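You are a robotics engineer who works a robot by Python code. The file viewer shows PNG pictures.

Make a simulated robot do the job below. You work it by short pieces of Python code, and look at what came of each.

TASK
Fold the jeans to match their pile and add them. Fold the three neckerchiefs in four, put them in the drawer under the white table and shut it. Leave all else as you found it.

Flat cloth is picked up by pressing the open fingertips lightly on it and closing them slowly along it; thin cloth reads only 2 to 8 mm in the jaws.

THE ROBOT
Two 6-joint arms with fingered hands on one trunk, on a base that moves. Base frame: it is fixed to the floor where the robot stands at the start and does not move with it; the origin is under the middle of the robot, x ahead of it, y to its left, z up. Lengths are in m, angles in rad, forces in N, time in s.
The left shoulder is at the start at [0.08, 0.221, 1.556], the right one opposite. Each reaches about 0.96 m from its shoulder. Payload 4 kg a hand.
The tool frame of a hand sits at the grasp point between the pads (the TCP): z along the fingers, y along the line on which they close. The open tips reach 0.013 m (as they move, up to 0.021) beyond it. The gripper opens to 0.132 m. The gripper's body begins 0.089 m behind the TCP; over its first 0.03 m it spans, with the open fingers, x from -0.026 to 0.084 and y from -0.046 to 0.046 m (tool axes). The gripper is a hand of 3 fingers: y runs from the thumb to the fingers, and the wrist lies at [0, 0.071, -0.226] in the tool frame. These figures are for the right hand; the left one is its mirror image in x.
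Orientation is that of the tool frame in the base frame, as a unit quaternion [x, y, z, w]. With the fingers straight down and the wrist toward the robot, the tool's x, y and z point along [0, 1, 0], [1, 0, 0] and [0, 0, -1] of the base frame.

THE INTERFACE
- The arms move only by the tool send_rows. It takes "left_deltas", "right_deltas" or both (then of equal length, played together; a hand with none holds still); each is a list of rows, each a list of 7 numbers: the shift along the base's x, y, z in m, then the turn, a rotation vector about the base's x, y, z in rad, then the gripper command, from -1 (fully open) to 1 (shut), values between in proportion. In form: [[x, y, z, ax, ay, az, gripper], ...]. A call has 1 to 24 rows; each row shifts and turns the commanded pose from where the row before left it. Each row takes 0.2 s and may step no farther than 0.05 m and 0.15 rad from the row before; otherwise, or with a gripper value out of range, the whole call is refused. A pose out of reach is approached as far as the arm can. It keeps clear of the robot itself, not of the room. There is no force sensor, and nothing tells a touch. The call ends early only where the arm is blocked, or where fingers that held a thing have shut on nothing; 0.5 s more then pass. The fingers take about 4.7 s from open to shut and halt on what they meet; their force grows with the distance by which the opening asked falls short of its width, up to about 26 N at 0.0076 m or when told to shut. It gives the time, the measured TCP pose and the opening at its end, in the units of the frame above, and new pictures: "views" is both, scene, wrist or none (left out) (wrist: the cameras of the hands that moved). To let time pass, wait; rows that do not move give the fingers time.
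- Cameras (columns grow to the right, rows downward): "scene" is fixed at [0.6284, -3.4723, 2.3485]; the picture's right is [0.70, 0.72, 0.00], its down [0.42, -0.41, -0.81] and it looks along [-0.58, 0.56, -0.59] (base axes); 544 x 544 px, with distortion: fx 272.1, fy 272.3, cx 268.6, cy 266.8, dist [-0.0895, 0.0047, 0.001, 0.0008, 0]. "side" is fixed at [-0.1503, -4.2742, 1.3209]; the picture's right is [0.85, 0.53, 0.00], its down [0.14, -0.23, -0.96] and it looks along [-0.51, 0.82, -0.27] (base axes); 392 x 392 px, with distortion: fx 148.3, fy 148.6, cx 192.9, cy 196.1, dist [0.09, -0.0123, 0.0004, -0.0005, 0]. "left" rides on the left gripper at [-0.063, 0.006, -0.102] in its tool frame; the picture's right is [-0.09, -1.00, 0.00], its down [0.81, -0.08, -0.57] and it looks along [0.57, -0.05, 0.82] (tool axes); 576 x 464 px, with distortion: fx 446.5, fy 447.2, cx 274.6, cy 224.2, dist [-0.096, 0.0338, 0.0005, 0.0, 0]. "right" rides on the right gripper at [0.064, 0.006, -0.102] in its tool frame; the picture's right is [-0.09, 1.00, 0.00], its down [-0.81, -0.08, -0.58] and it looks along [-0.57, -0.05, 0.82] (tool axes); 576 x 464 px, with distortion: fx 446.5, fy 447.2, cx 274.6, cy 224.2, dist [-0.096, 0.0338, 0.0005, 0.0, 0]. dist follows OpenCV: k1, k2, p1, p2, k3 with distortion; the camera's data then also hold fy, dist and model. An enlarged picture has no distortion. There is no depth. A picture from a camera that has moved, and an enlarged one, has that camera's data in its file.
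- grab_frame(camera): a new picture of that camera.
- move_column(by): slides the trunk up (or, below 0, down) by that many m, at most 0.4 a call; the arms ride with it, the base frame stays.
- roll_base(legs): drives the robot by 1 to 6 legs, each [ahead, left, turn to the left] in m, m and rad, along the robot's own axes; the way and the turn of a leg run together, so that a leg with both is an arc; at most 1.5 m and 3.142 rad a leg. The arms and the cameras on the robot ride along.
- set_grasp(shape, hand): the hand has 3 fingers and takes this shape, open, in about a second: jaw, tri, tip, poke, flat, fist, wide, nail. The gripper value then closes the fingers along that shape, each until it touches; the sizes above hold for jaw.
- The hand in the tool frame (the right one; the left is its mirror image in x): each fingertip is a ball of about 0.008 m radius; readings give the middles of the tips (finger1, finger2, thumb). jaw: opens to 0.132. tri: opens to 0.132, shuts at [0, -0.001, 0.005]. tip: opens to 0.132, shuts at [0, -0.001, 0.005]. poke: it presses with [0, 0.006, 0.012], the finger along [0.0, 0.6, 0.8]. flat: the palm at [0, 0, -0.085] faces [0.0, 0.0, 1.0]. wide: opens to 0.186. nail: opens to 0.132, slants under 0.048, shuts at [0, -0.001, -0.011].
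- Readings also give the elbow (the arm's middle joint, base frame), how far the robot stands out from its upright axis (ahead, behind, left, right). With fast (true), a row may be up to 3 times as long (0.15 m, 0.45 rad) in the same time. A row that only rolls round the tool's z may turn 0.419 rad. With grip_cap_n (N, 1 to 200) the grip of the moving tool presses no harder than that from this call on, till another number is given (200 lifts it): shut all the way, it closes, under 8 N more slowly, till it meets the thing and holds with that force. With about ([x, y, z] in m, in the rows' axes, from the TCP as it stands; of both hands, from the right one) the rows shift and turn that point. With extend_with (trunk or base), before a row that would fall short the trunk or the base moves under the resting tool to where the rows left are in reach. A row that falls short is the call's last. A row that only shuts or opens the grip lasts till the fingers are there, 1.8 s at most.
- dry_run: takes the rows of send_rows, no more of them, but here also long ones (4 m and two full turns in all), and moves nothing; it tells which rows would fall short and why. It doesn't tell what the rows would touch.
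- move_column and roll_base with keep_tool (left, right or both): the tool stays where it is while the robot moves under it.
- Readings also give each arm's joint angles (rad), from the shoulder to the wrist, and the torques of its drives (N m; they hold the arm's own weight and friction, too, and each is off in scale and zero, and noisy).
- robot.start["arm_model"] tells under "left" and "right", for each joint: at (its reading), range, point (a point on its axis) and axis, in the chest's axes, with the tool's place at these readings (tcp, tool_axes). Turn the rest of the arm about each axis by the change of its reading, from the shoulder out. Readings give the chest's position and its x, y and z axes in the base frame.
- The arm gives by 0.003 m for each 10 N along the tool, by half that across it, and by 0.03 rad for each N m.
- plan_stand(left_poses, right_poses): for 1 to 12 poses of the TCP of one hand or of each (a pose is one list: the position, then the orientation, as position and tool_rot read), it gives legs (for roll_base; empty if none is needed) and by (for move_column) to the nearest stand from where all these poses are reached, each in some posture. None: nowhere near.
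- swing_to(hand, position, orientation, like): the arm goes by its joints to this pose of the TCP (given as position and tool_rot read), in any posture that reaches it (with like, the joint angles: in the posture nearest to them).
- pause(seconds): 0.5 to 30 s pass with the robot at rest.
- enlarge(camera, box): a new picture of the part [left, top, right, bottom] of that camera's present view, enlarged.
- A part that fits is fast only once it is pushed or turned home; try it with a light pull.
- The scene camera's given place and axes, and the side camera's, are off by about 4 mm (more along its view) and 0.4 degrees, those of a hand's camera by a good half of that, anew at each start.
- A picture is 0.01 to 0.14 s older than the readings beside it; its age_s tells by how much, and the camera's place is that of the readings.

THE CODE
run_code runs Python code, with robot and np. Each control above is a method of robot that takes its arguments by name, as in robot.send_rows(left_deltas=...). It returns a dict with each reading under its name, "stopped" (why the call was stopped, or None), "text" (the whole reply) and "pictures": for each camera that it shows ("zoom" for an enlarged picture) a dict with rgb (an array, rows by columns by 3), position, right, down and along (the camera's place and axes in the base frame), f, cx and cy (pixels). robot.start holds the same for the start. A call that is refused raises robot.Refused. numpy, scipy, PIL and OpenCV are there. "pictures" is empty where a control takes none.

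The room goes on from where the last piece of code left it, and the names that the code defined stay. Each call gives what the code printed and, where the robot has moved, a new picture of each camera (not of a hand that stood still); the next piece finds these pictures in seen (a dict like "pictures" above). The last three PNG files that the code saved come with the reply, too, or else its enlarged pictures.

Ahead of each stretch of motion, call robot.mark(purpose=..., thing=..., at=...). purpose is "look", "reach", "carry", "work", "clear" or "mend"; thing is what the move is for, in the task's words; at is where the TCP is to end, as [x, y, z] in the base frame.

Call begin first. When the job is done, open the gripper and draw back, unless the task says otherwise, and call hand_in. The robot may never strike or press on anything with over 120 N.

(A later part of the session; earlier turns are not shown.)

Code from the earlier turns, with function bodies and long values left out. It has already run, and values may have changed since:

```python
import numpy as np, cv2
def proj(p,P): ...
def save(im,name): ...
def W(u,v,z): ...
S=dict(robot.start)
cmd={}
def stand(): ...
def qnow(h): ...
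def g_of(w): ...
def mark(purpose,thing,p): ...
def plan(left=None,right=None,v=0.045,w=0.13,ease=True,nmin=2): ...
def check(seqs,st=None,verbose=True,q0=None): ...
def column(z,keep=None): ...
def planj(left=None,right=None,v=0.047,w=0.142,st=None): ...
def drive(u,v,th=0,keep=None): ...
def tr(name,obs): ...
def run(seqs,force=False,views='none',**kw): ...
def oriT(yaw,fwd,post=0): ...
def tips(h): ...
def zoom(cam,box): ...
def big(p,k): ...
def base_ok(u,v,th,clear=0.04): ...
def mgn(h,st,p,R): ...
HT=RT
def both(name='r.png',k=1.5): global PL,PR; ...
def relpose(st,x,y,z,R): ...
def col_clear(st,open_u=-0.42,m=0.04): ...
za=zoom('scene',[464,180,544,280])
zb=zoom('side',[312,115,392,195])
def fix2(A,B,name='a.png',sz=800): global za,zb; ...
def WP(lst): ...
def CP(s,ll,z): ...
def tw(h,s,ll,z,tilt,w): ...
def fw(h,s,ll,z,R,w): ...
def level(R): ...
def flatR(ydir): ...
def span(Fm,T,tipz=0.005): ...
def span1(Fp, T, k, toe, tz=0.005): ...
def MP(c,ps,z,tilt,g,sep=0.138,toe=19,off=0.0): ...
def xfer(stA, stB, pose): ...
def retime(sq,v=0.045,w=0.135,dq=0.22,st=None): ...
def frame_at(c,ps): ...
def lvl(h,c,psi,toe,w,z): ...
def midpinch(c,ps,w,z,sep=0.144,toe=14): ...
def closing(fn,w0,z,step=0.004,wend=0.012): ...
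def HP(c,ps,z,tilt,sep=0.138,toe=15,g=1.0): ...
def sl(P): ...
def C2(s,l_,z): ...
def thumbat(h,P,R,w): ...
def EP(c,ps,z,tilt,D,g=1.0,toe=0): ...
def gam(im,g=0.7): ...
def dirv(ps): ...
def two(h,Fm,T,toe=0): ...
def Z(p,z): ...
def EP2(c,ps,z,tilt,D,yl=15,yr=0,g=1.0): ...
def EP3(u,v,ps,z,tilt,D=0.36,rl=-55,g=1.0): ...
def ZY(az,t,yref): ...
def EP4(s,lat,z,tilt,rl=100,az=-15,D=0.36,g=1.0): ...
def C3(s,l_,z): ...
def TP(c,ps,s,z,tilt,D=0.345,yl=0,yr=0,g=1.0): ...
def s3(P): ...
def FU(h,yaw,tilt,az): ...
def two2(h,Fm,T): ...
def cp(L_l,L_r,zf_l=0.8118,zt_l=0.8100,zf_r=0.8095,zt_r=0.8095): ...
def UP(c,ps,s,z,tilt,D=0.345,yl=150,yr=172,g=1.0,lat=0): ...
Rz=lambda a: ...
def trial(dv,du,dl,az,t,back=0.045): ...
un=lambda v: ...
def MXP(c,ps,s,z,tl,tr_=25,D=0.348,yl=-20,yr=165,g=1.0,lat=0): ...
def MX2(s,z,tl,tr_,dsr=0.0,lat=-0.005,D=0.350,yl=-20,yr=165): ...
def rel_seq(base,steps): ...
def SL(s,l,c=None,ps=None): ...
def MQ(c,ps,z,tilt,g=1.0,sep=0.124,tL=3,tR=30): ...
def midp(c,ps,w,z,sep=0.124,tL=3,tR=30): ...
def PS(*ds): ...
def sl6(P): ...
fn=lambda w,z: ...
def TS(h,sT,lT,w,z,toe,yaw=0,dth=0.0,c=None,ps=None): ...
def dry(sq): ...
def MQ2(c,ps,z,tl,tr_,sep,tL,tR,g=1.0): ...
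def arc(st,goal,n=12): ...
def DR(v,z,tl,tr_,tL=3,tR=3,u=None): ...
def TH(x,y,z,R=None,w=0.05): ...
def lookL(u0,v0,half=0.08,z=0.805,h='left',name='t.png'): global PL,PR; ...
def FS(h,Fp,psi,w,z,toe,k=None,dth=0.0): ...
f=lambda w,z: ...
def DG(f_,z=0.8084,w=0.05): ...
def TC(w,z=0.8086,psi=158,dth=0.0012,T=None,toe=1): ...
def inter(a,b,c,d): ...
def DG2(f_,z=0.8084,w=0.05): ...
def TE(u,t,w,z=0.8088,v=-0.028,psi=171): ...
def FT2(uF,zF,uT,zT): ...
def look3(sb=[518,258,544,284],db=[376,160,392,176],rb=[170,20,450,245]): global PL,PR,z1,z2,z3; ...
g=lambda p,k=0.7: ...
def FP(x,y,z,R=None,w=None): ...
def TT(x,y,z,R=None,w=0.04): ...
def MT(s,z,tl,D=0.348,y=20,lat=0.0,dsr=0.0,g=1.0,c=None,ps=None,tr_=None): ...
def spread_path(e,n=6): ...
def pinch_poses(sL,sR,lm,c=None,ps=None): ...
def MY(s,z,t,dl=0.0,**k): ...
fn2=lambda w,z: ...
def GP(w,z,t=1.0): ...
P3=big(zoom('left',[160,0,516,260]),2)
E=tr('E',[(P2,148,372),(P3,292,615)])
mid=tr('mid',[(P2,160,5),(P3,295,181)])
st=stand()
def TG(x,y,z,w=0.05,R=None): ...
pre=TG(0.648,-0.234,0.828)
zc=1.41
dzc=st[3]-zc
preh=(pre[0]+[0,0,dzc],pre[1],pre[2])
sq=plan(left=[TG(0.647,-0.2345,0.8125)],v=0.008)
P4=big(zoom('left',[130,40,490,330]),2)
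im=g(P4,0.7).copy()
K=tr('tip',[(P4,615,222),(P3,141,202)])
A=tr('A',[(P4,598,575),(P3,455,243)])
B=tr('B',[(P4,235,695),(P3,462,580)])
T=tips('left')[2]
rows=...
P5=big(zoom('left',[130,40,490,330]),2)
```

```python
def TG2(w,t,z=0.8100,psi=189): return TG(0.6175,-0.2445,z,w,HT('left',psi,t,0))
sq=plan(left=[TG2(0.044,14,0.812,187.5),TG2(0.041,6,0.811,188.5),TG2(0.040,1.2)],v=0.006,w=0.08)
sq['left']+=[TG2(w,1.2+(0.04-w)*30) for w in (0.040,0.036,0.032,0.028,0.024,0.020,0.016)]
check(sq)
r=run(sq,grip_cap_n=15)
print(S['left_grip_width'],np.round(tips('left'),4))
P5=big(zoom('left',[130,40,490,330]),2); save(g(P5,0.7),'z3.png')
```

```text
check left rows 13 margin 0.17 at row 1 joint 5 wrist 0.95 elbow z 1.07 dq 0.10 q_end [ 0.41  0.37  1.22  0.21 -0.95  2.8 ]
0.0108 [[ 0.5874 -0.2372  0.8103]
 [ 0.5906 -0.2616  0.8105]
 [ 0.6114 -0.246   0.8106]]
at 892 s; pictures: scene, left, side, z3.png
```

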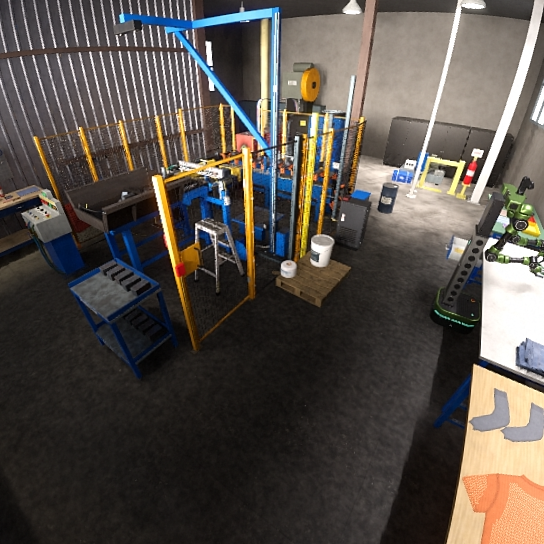

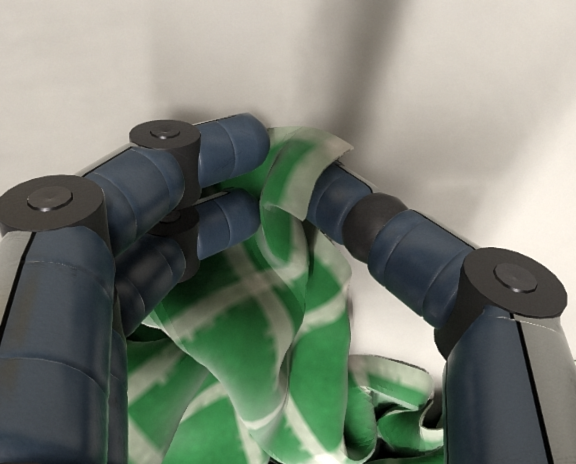

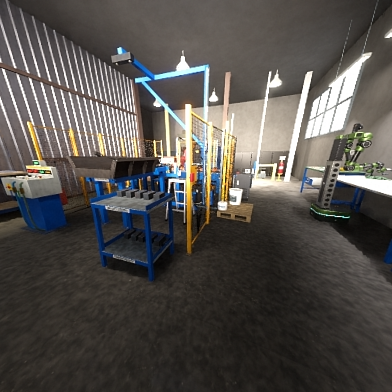

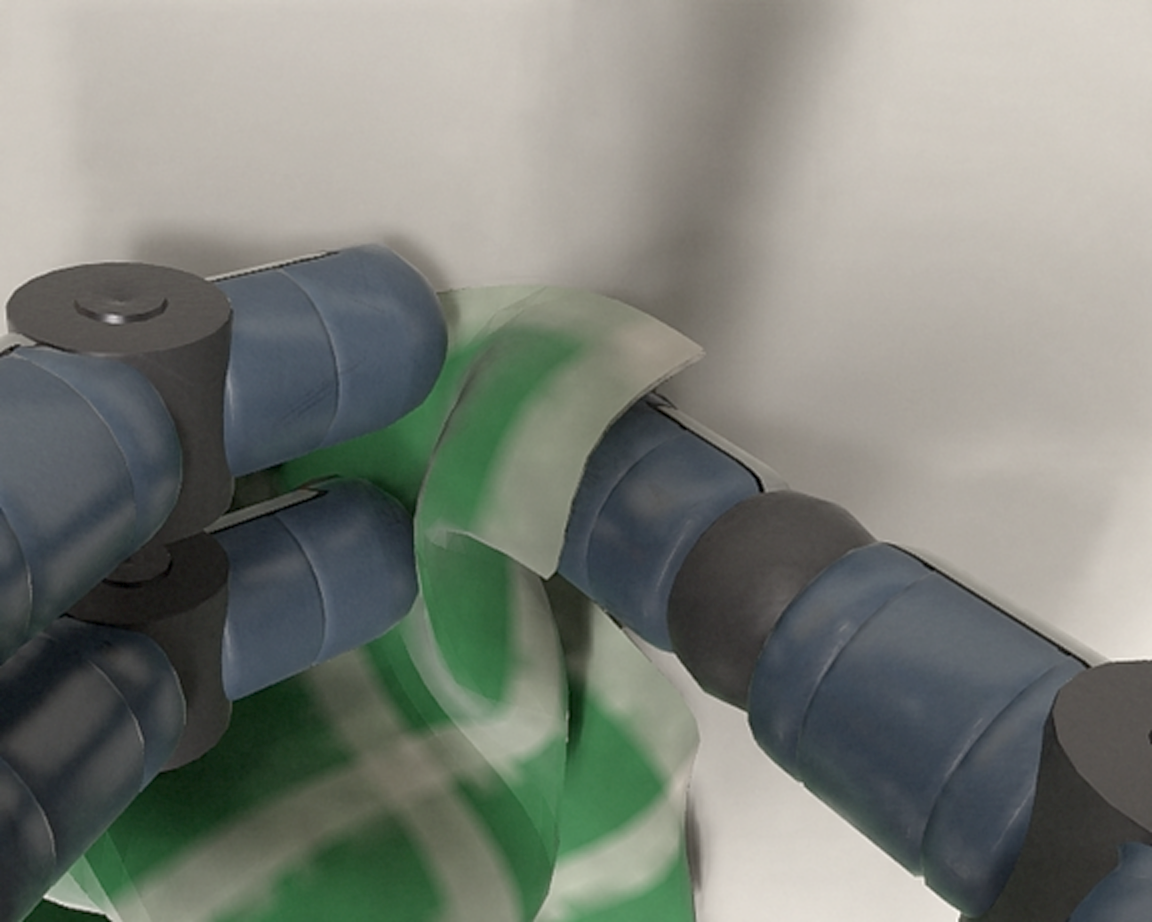

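```python
p,R=cmd['left']
rows=[(p+[0,0,0.0005],R,1.0),(p+[0,0,0.001],R,1.0),(p+[0,0,0.006],R,1.0),(p+[-0.002,0,0.018],R,1.0),(p+[-0.006,-0.003,0.04],R,1.0),(p+[-0.010,-0.008,0.06],R,1.0)]
r=run({'left':rows},grip_cap_n=15)
print(S['left_grip_width'],np.round(tips('left'),4))
P5=big(zoom('left',[130,40,490,330]),2); save(g(P5,0.7),'z3.png')
st=stand()
for x,y,z in [(0.70,0.08,1.39),(0.70,0.06,1.465)]:
    print(relpose((-0.33,-0.945,np.radians(-8)),x,y,z,np.eye(3))[0])
```

```text
0.0082 [[ 0.5797 -0.2449  0.8701]
 [ 0.5832 -0.2693  0.8705]
 [ 0.5984 -0.2547  0.8726]]
[ 0.3743215  -0.96319973  1.39      ]
[ 0.37153803 -0.98300509  1.465     ]
at 894 s; pictures: scene, left, side, z3.png
```

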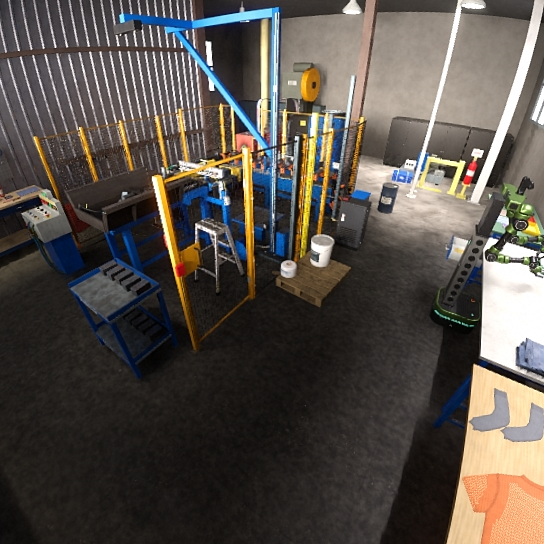

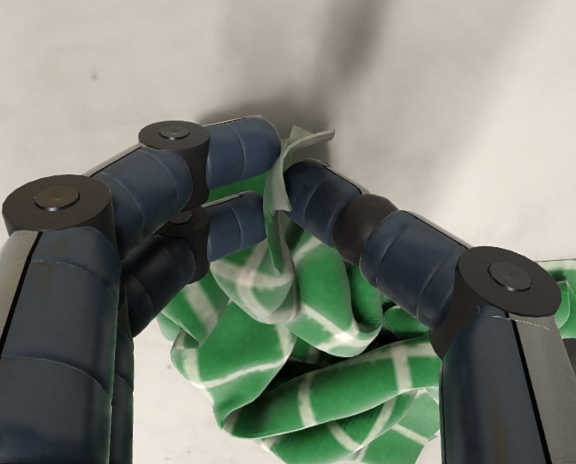

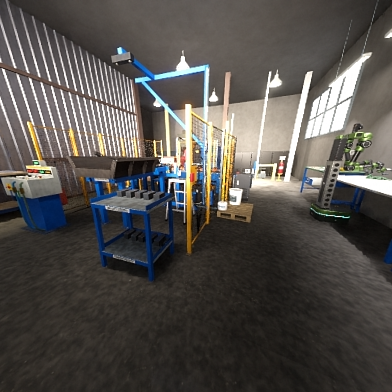

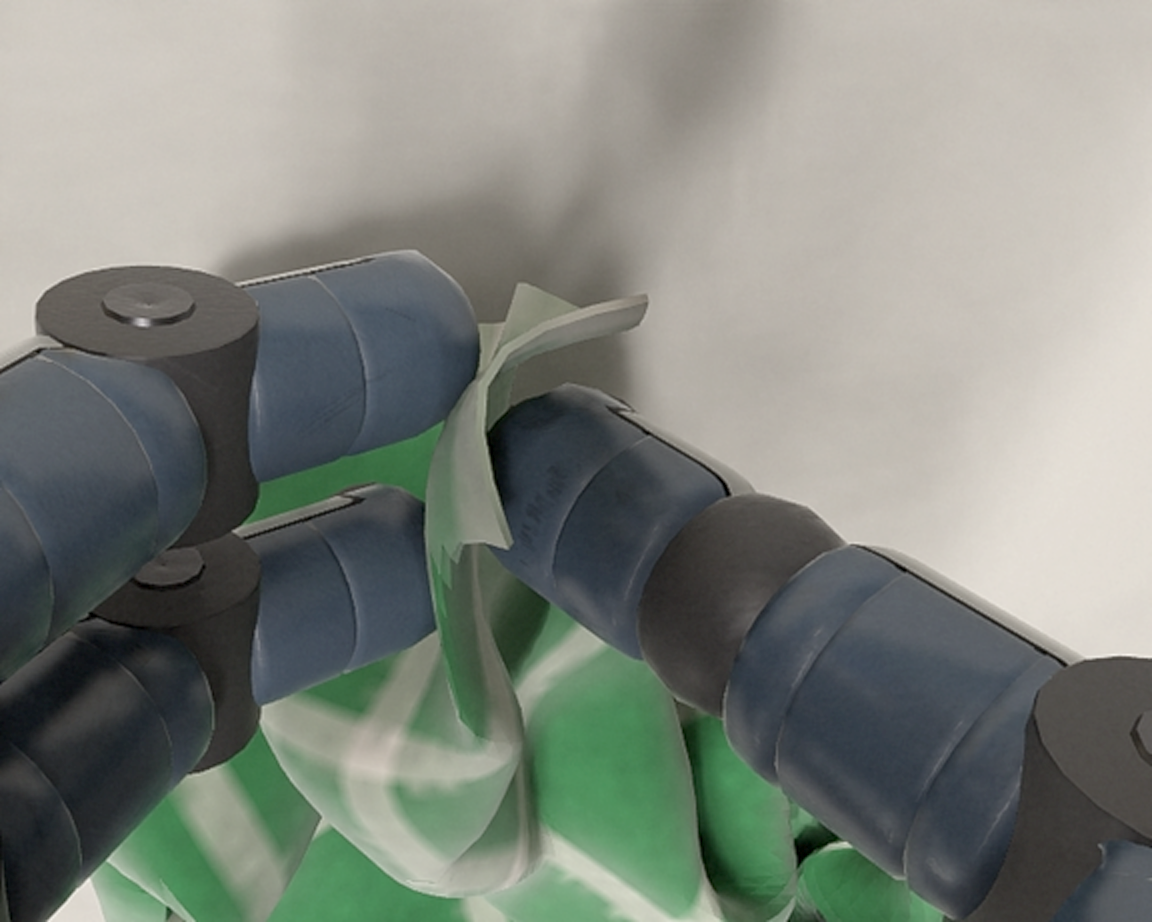

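```python
st=stand(); dzc=1.578-st[3]
pH,RH=relpose(st,0.69,0.08,1.44-dzc,oriT(0,88,-22)); print(pH,mgn('left',st,pH,RH))
way=[(np.array([0.60,-0.285,0.95]),HT('left',160,8,0),1.0),(np.array([0.615,-0.36,1.05]),HT('left',100,25,0),1.0),(np.array([0.65,-0.47,1.16]),oriT(15,55,25),1.0),(pH,RH,1.0)]
for w_ in way: print(mgn('left',st,*w_[:2]))
sq=retime(planj(left=[way[0],way[-1]])); check(sq); print(dry(sq),len(sq['left']))
for k in range(0,len(sq['left']),3): print(k,sq['left'][k][0].round(3),sq['left'][k][1][:,2].round(2))
stW=(-0.33,-0.945,np.radians(-8),1.578); print([(base_ok(*s,clear=0.03),col_clear(s,-0.36,0.03)) for s in arc(st,stW)])
```

```text
[ 0.68443035 -0.59887283  1.2717    ] (np.float64(0.26584822792680174), array([-0.14102422,  0.42183147,  2.14320472,  0.18262811, -1.74128177,
       -0.13271874]))
(np.float64(0.48218492663344636), array([ 0.36435034,  0.45428622,  1.4994272 ,  0.36307546, -1.52494507,
        2.46968261]))
(np.float64(-0.12110153217761832), array([ 0.1242882 ,  0.61643243,  1.53949834,  0.30951136, -2.12823153,
        1.76793947]))
(np.float64(-0.16968614171964358), array([-0.12082261,  0.47306122,  2.02566336,  0.00597088, -2.17681614,
        0.71864312]))
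(np.float64(0.26584822792680174), array([-0.14102422,  0.42183147,  2.14320472,  0.18262811, -1.74128177,
       -0.13271874]))
check left rows 29 margin 0.20 at row 0 joint 5 wrist 1.20 elbow z 1.07 dq 0.12 q_end [-0.14  0.42  2.14  0.18 -1.74 -0.13]
[] 29
0 [ 0.593 -0.26   0.885] [-0.06 -0.01 -1.  ]
3 [ 0.599 -0.285  0.945] [-0.14  0.02 -0.99]
6 [ 0.614 -0.283  0.968] [-0.04  0.22 -0.98]
9 [ 0.64  -0.291  0.997] [ 0.14  0.37 -0.92]
12 [ 0.671 -0.312  1.034] [ 0.37  0.44 -0.82]
15 [ 0.7   -0.348  1.077] [ 0.6   0.42 -0.68]
18 [ 0.721 -0.397  1.125] [ 0.8   0.31 -0.51]
21 [ 0.727 -0.457  1.175] [ 0.93  0.14 -0.33]
24 [ 0.718 -0.522  1.223] [ 0.98 -0.08 -0.17]
27 [ 0.691 -0.588  1.265] [ 0.95 -0.32 -0.05]
[(True, True), (True, True), (True, True), (True, True), (True, True), (True, True), (True, True), (True, True), (True, True), (True, True), (True, True), (True, True)]
at 894 s; pictures: scene, side
```

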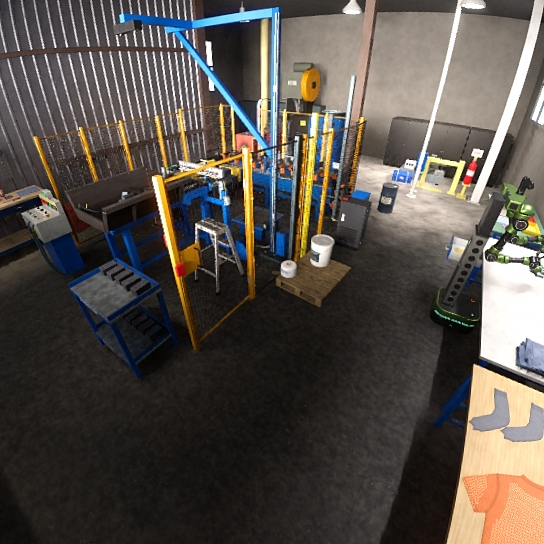

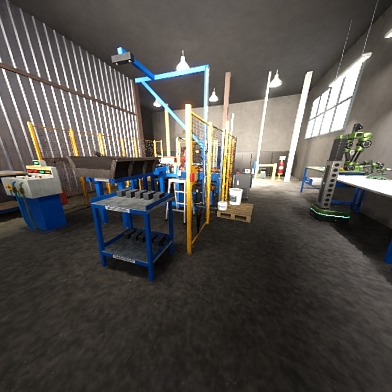

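```python
mark('carry','green neckerchief',[0.365,-0.963,1.44])
r=column(1.578); st=stand()
pH,RH=relpose(st,0.68,0.08,1.44,oriT(0,88,-22))
sq=retime(planj(left=[(way[0][0]+[-0.01,0,dzc],way[0][1],1.0),(pH,RH,1.0)])); check(sq); print(max(x[0][0] for x in sq['left']))
r=run(sq,grip_cap_n=15); print(S['left_grip_width'])
r=drive(*stW[:3]); print(stand(),r.get('stopped'),S['left_grip_width'])
```

```text
check left rows 29 margin 0.20 at row 0 joint 5 wrist 1.20 elbow z 1.24 dq 0.12 q_end [-0.14  0.4   2.18  0.18 -1.76 -0.13]
0.7132800985060063
0.005
(np.float64(-0.33111382412144374), np.float64(-0.9417203860359366), np.float64(-0.1342364627549462), 1.5779) None 0.005
at 909 s; pictures: scene, right, left, side
```

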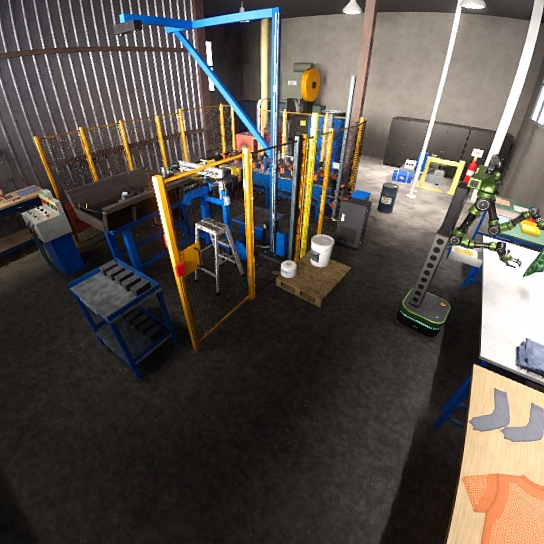

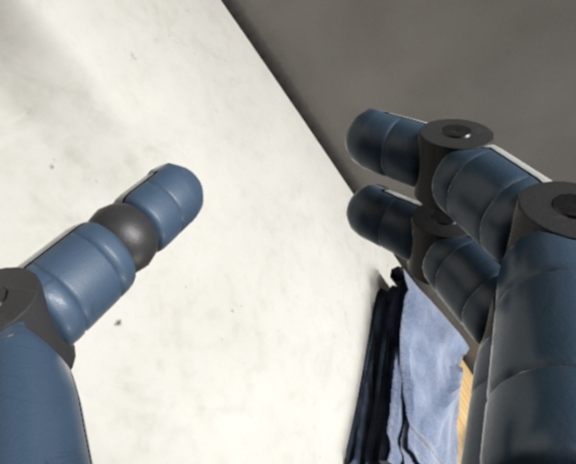

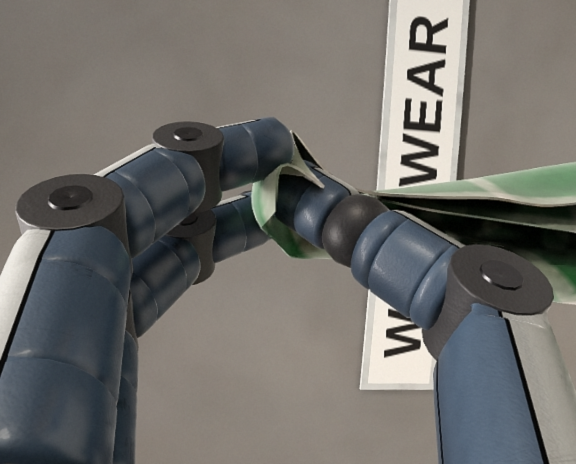

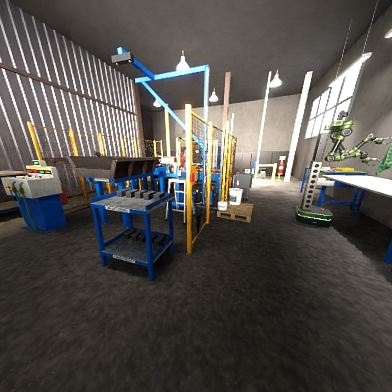

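```python
fix2([494,238,544,308],[357,143,392,190],sz=1000); both(); print(cmd['left'][0].round(3))
```

```text
[ 0.353 -0.955  1.44 ]
at 911 s; pictures: a.png, r.png
```

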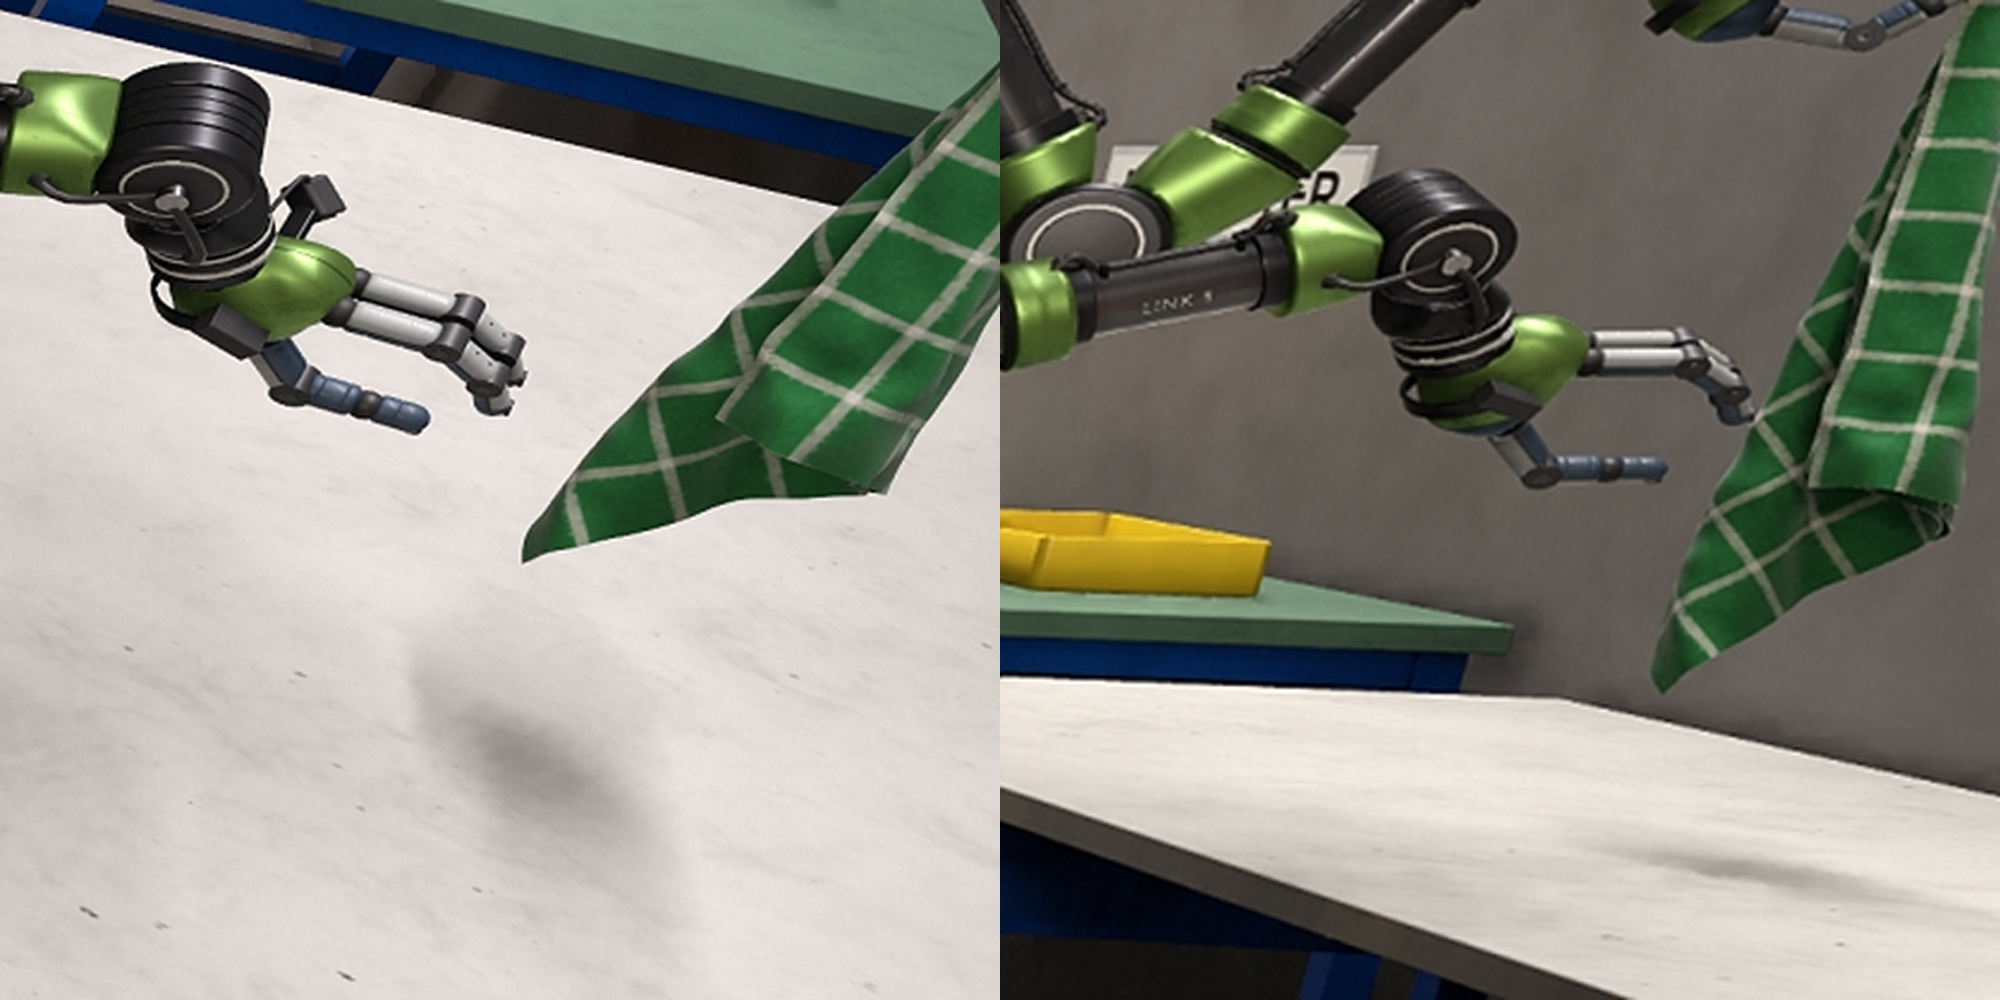

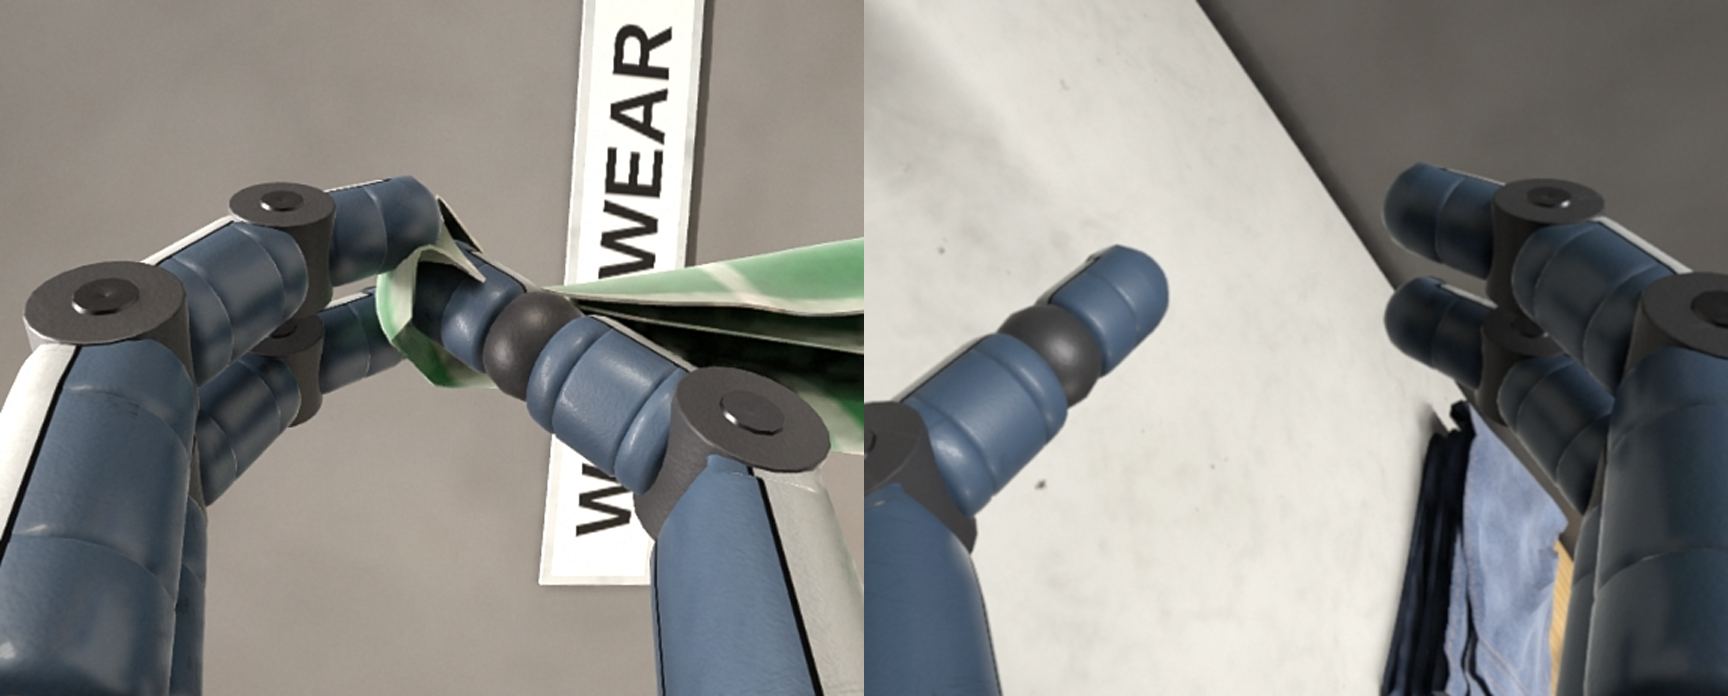

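```python
z2=zoom('scene',[524,254,544,276]); z2=big(z2,1000/z2['rgb'].shape[0]); z3=zoom('side',[377,158,392,173]); z3=big(z3,1000/z3['rgb'].shape[0])
save(np.hstack([g(z2,0.6)[:1000],g(z3,0.6)[:1000]]),'z2.png'); print(z2['rgb'].shape,z3['rgb'].shape)
K=tr('corner',[(za,717,418),(zb,808,488)])
tr('up1',[(za,765,352),(zb,822,421)]); tr('up2',[(za,822,289),(zb,843,353)]); tr('low1',[(za,789,460),(zb,904,490)]); tr('in11',[(za,848,401),(zb,920,430)])
tr('low2',[(za,884,492),(zb,955,503)]); tr('bottom',[(za,523,562),(zb,663,693)])
```

```text
(1000, 1000, 3) (1000, 1000, 3)
corner [ 0.3306 -0.984   1.0871] [0.0008, 0.0008]
up1 [ 0.3303 -0.9786  1.1346] [0.0002, 0.0002]
up2 [ 0.3326 -0.9765  1.1823] [0.0011, 0.0011]
low1 [ 0.3582 -1.0258  1.0908] [0.0019, 0.0019]
in11 [ 0.366  -1.0116  1.1315] [0.0005, 0.0005]
low2 [ 0.4079 -1.0009  1.0782] [0.0037, 0.0037]
bottom [ 0.3172 -0.9248  0.9278] [0.0009, 0.0009]
at 911 s; pictures: z2.png
```

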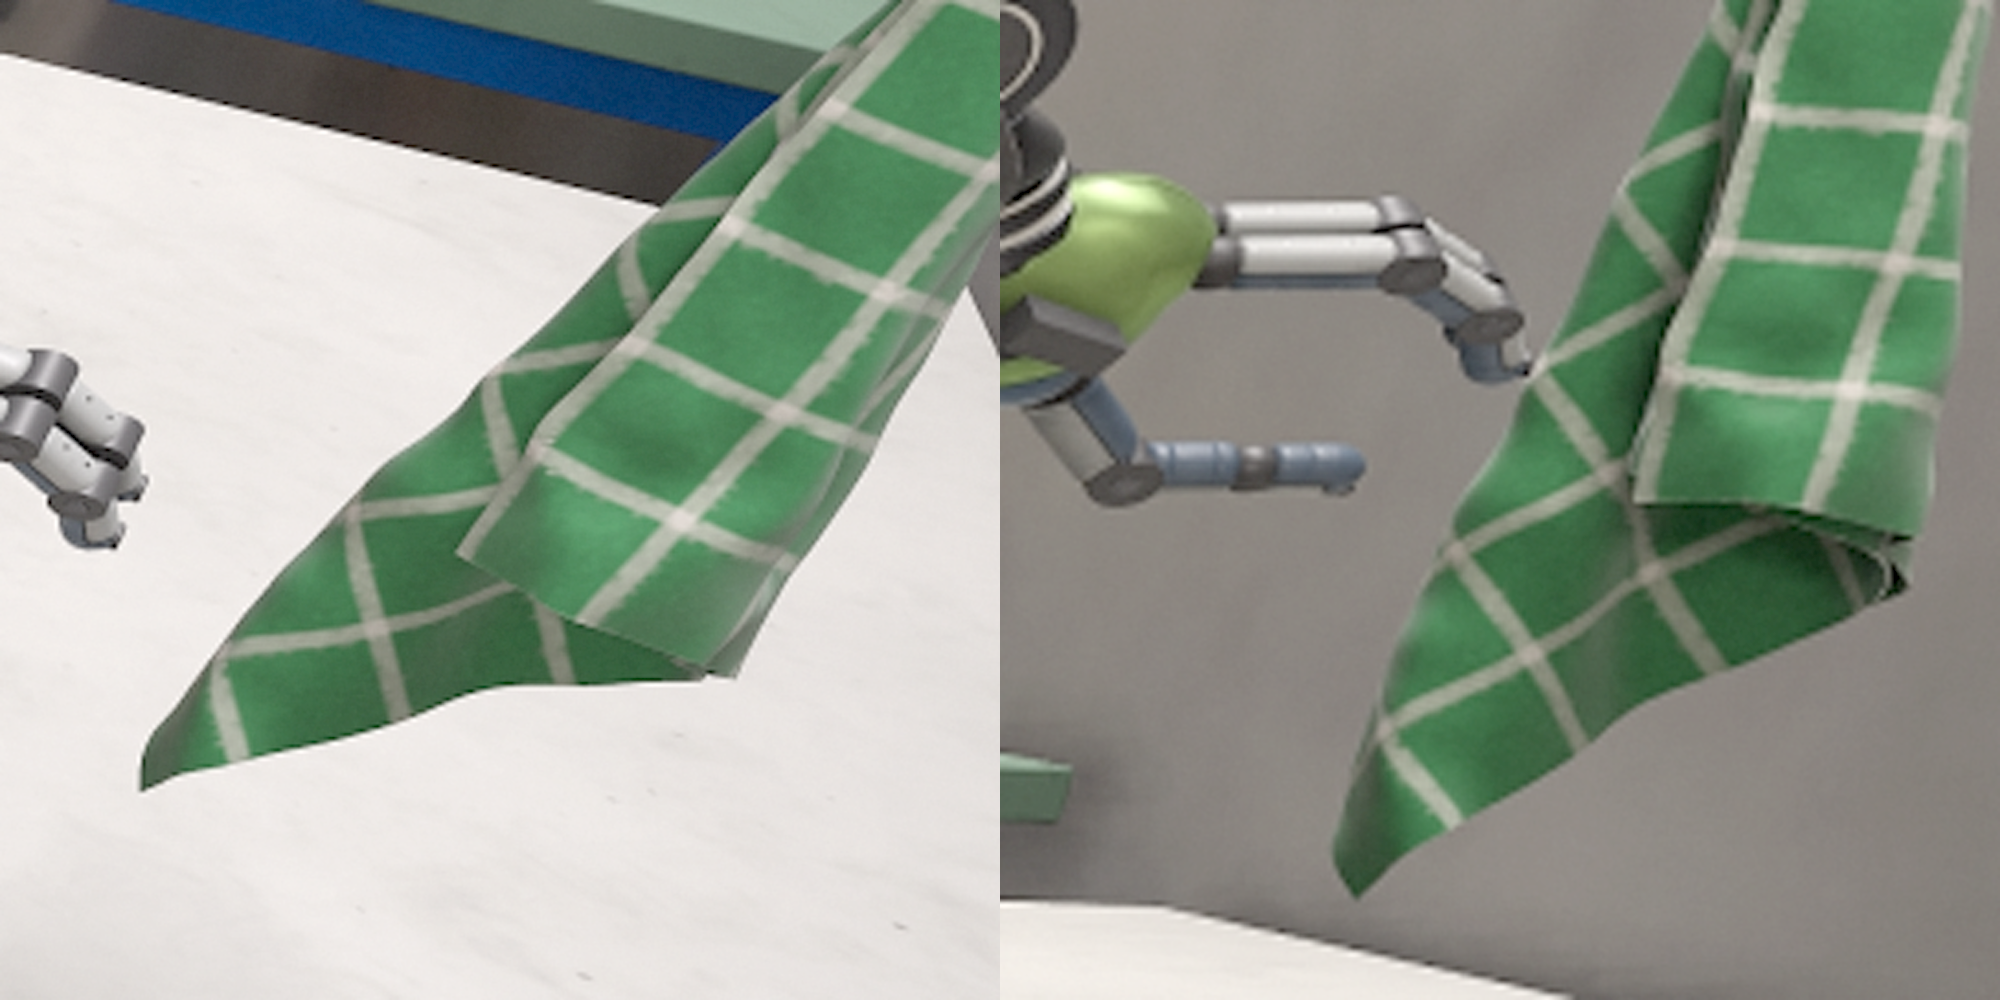

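```python
K=tr('corner',[(z2,456,551),(z3,633,503)])
U1=tr('up1',[(z2,540,443),(z3,665,376)]); U2=tr('up2',[(z2,632,345),(z3,712,247)]); L1=tr('low1',[(z2,588,621),(z3,812,509)]); I1=tr('in11',[(z2,682,520),(z3,850,388)])
L2=tr('low2',[(z2,735,678),(z3,925,538)])
tr('b1',[(z2,505,488),(z3,618,470)]); tr('b2',[(z2,376,630),(z3,528,650)]); tr('b3',[(z2,530,590),(z3,648,572)]); tr('b4',[(z2,350,515),(z3,452,550)]); tr('b5',[(z2,487,380),(z3,538,365)]); tr('b6',[(z2,642,325),(z3,682,290)])
tr('b7',[(z2,562,683),(z3,722,667)]); tr('b8',[(z2,400,719),(z3,585,745)])
ya=zoom('side',[384,161,390,169]); yb=zoom('scene',[531,260,538,268]); save(np.hstack([g(big(yb,900/yb['rgb'].shape[0]),0.6),g(big(ya,900/ya['rgb'].shape[0]),0.6)]),'z3.png')
yl=zoom('left',[340,130,576,320]); save(g(big(yl,900/yl['rgb'].shape[0]),0.5),'z1.png')
```

```text
corner [ 0.3299 -0.9842  1.0874] [0.0015, 0.0015]
up1 [ 0.3317 -0.9775  1.1346] [0.0012, 0.0012]
up2 [ 0.333  -0.9806  1.1823] [0.0001, 0.0001]
low1 [ 0.3627 -1.0175  1.089 ] [0.0013, 0.0013]
in11 [ 0.3681 -1.0087  1.133 ] [0.0007, 0.0007]
low2 [ 0.41   -1.0013  1.0766] [0.0024, 0.0024]
b1 [ 0.3449 -0.9421  1.0973] [0.0024, 0.0024]
b2 [ 0.3407 -0.9359  1.0262] [0.0002, 0.0002]
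b3 [ 0.3715 -0.9318  1.0568] [0.0004, 0.0004]
b4 [ 0.317  -0.9211  1.0628] [0.0004, 0.0004]
b5 [ 0.3211 -0.9309  1.1345] [0.0004, 0.0004]
b6 [ 0.3536 -0.9271  1.1656] [0.0042, 0.0042]
b7 [ 0.399  -0.933   1.0223] [0.0016, 0.0016]
b8 [ 0.3662 -0.9335  0.9906] [0.0014, 0.0014]
at 911 s; pictures: z3.png, z1.png
```

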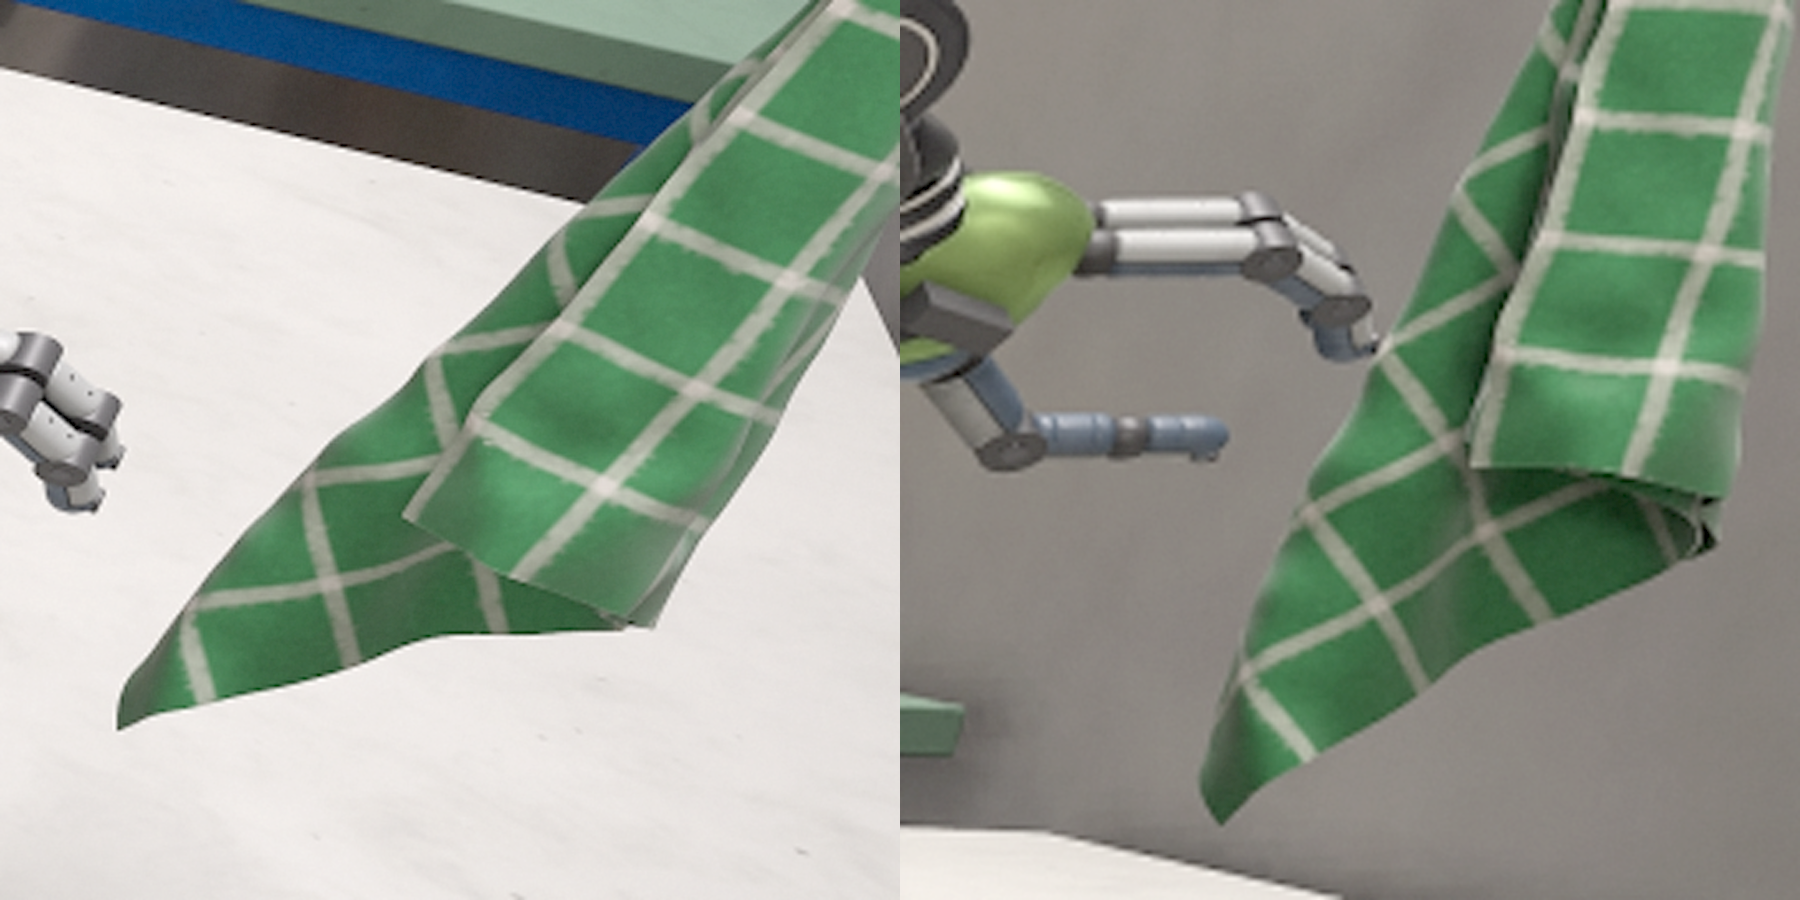

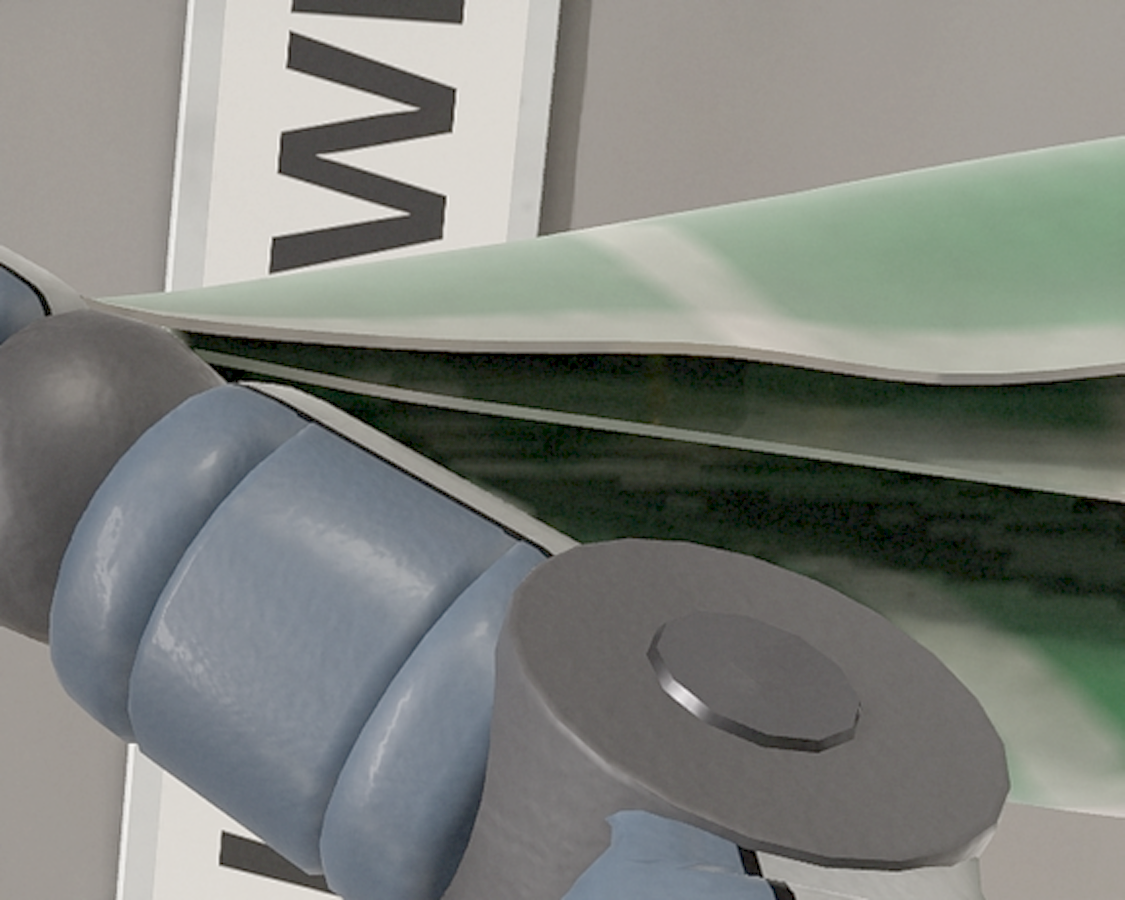

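```python
st=stand()
for az in (-40,-30,-20,-10):
    o=[]
    for yaw,t in ((-90,90),(-75,90),(-75,100),(-60,105)):
        R=oriT(yaw,t,az); m,q=mgn('right',st,np.array([0.335,-0.995,1.10]),R); m2,q2=mgn('right',st,np.array([0.335,-0.995,1.10])-0.07*R[:,2],R)
        o.append((yaw,t,round(float(m),2),round(float(m2),2),None if q is None else q.round(2).tolist()))
    print(az,o)
print(qnow('right').round(2),qnow('left').round(2))
for yl in (-22,0,15,30):
    print(yl,[round(float(mgn('left',st,*relpose(st,0.68,0.08,z,oriT(0,88,yl)))[0]),2) for z in (1.44,1.50)])
```

```text
-40 [(-90, 90, 0.57, 0.64, [-0.73, 0.35, 0.92, 1.15, 0.66, 0.51]), (-75, 90, -0.12, -0.07, [-0.73, 0.33, 1.0, -1.62, -0.6, 3.12]), (-75, 100, 0.42, 0.1, [-0.73, 0.4, 0.77, 1.11, 0.71, 0.29]), (-60, 105, -0.1, -0.12, [-0.74, 0.44, 0.69, -1.9, -0.75, 3.1])]
-30 [(-90, 90, 0.73, 0.65, [-0.67, 0.24, 1.08, 0.98, 0.44, 0.64]), (-75, 90, -0.04, 0.02, [-0.67, 0.22, 1.15, -1.6, -0.38, 3.04]), (-75, 100, 0.6, 0.68, [-0.67, 0.28, 0.95, 0.94, 0.49, 0.39]), (-60, 105, -0.11, -0.07, [-0.68, 0.3, 0.91, -1.99, -0.52, 3.11])]
-20 [(-90, 90, 0.66, 0.53, [-0.59, 0.16, 1.18, 0.46, 0.25, 1.13]), (-75, 90, 0.65, 0.14, [-0.6, 0.15, 1.25, 1.57, 0.13, -0.17]), (-75, 100, 0.69, 0.58, [-0.6, 0.19, 1.07, 0.49, 0.31, 0.8]), (-60, 105, 0.69, 0.61, [-0.61, 0.21, 1.04, 0.85, 0.31, 0.2])]
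-10 [(-90, 90, 0.35, -0.0, [-0.5, 0.12, 1.24, 2.51, -0.27, -0.95]), (-75, 90, 0.6, 0.44, [-0.51, 0.1, 1.31, 1.48, -0.13, -0.14]), (-75, 100, 0.17, -0.2, [-0.51, 0.15, 1.13, 2.69, -0.29, -1.45]), (-60, 105, 0.66, 0.52, [-0.52, 0.16, 1.11, -0.16, 0.19, 1.16])]
[-0.04 -0.32  2.17  0.41 -1.31  0.19] [-0.15  0.41  2.18  0.18 -1.76 -0.13]
-22 [0.25, 0.09]
0 [0.24, 0.09]
15 [0.2, 0.08]
30 [0.14, 0.05]
at 911 s; pictures: none, as the robot has not moved
```

```python
pL,RL=relpose(st,0.68,0.08,1.44,oriT(0,88,14))
preR=(np.array([0.275,-1.018,1.105]),oriT(-78,88,10),g_of(0.03))
print(mgn('right',st,*preR[:2]))
sq=retime(plan(left=[(pL,RL,1.0)],right=[preR],w=0.08,v=0.03),w=0.08,v=0.03); check(sq); print(dry(sq),len(sq['left']))
mark('reach','green neckerchief: second corner',[0.365,-1.0,1.10])
r=run(sq,grip_cap_n=15)
```

```text
(np.float64(0.4321122817713645), array([-0.26811582, -0.06788772,  1.53043239,  1.44816295, -0.726347  ,
       -0.11783138]))
check left rows 12 margin 0.21 at row 11 joint 4 wrist 1.75 elbow z 1.25 dq 0.07 q_end [-0.47  0.46  2.07 -0.52 -1.8   0.4 ]
check right rows 12 margin 0.19 at row 0 joint 1 wrist 0.73 elbow z 1.20 dq 0.14 q_end [-0.27 -0.07  1.53  1.45 -0.73 -0.12]
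[] 12
at 914 s; pictures: scene, right, left, side
```

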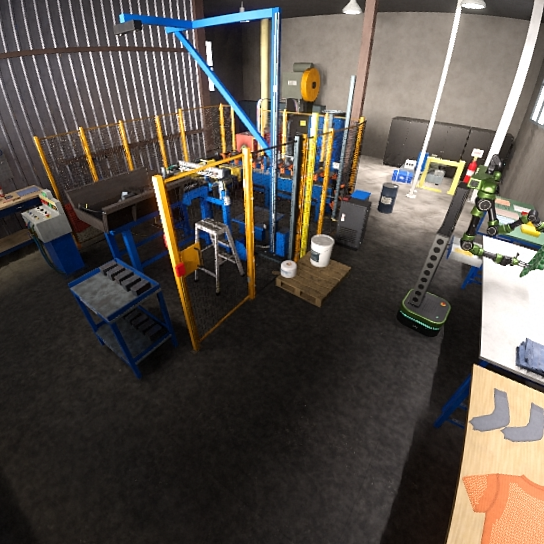

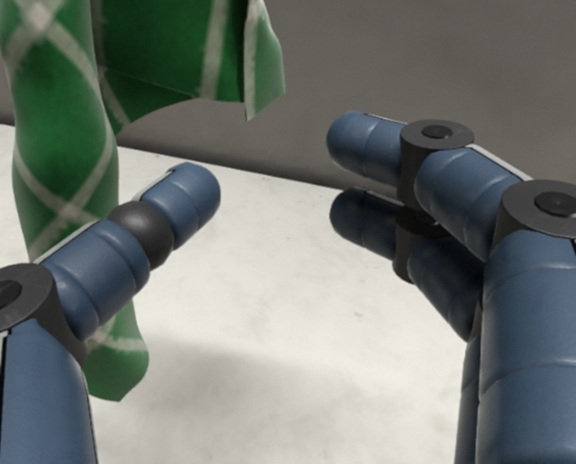

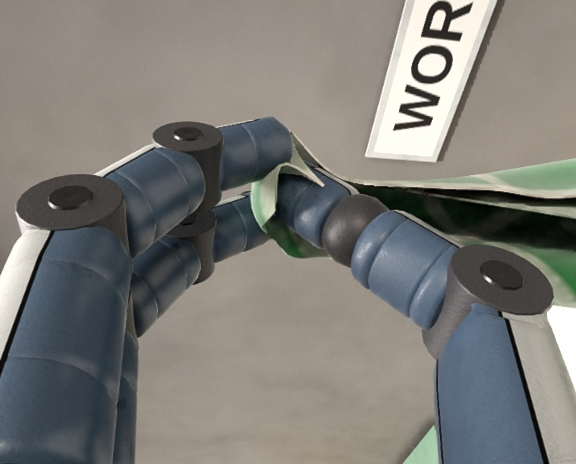

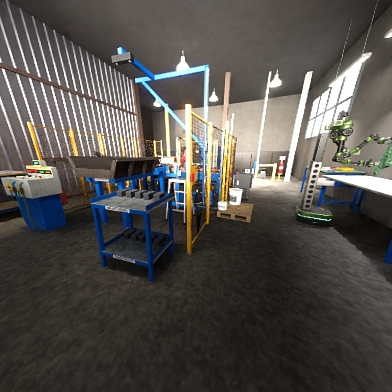

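```python
look3(sb=[520,252,544,276],db=[376,157,392,173],rb=[130,0,450,260]); print(S['left_grip_width'])
```

```text
0.005
at 915 s; pictures: z2.png, z1.png
```

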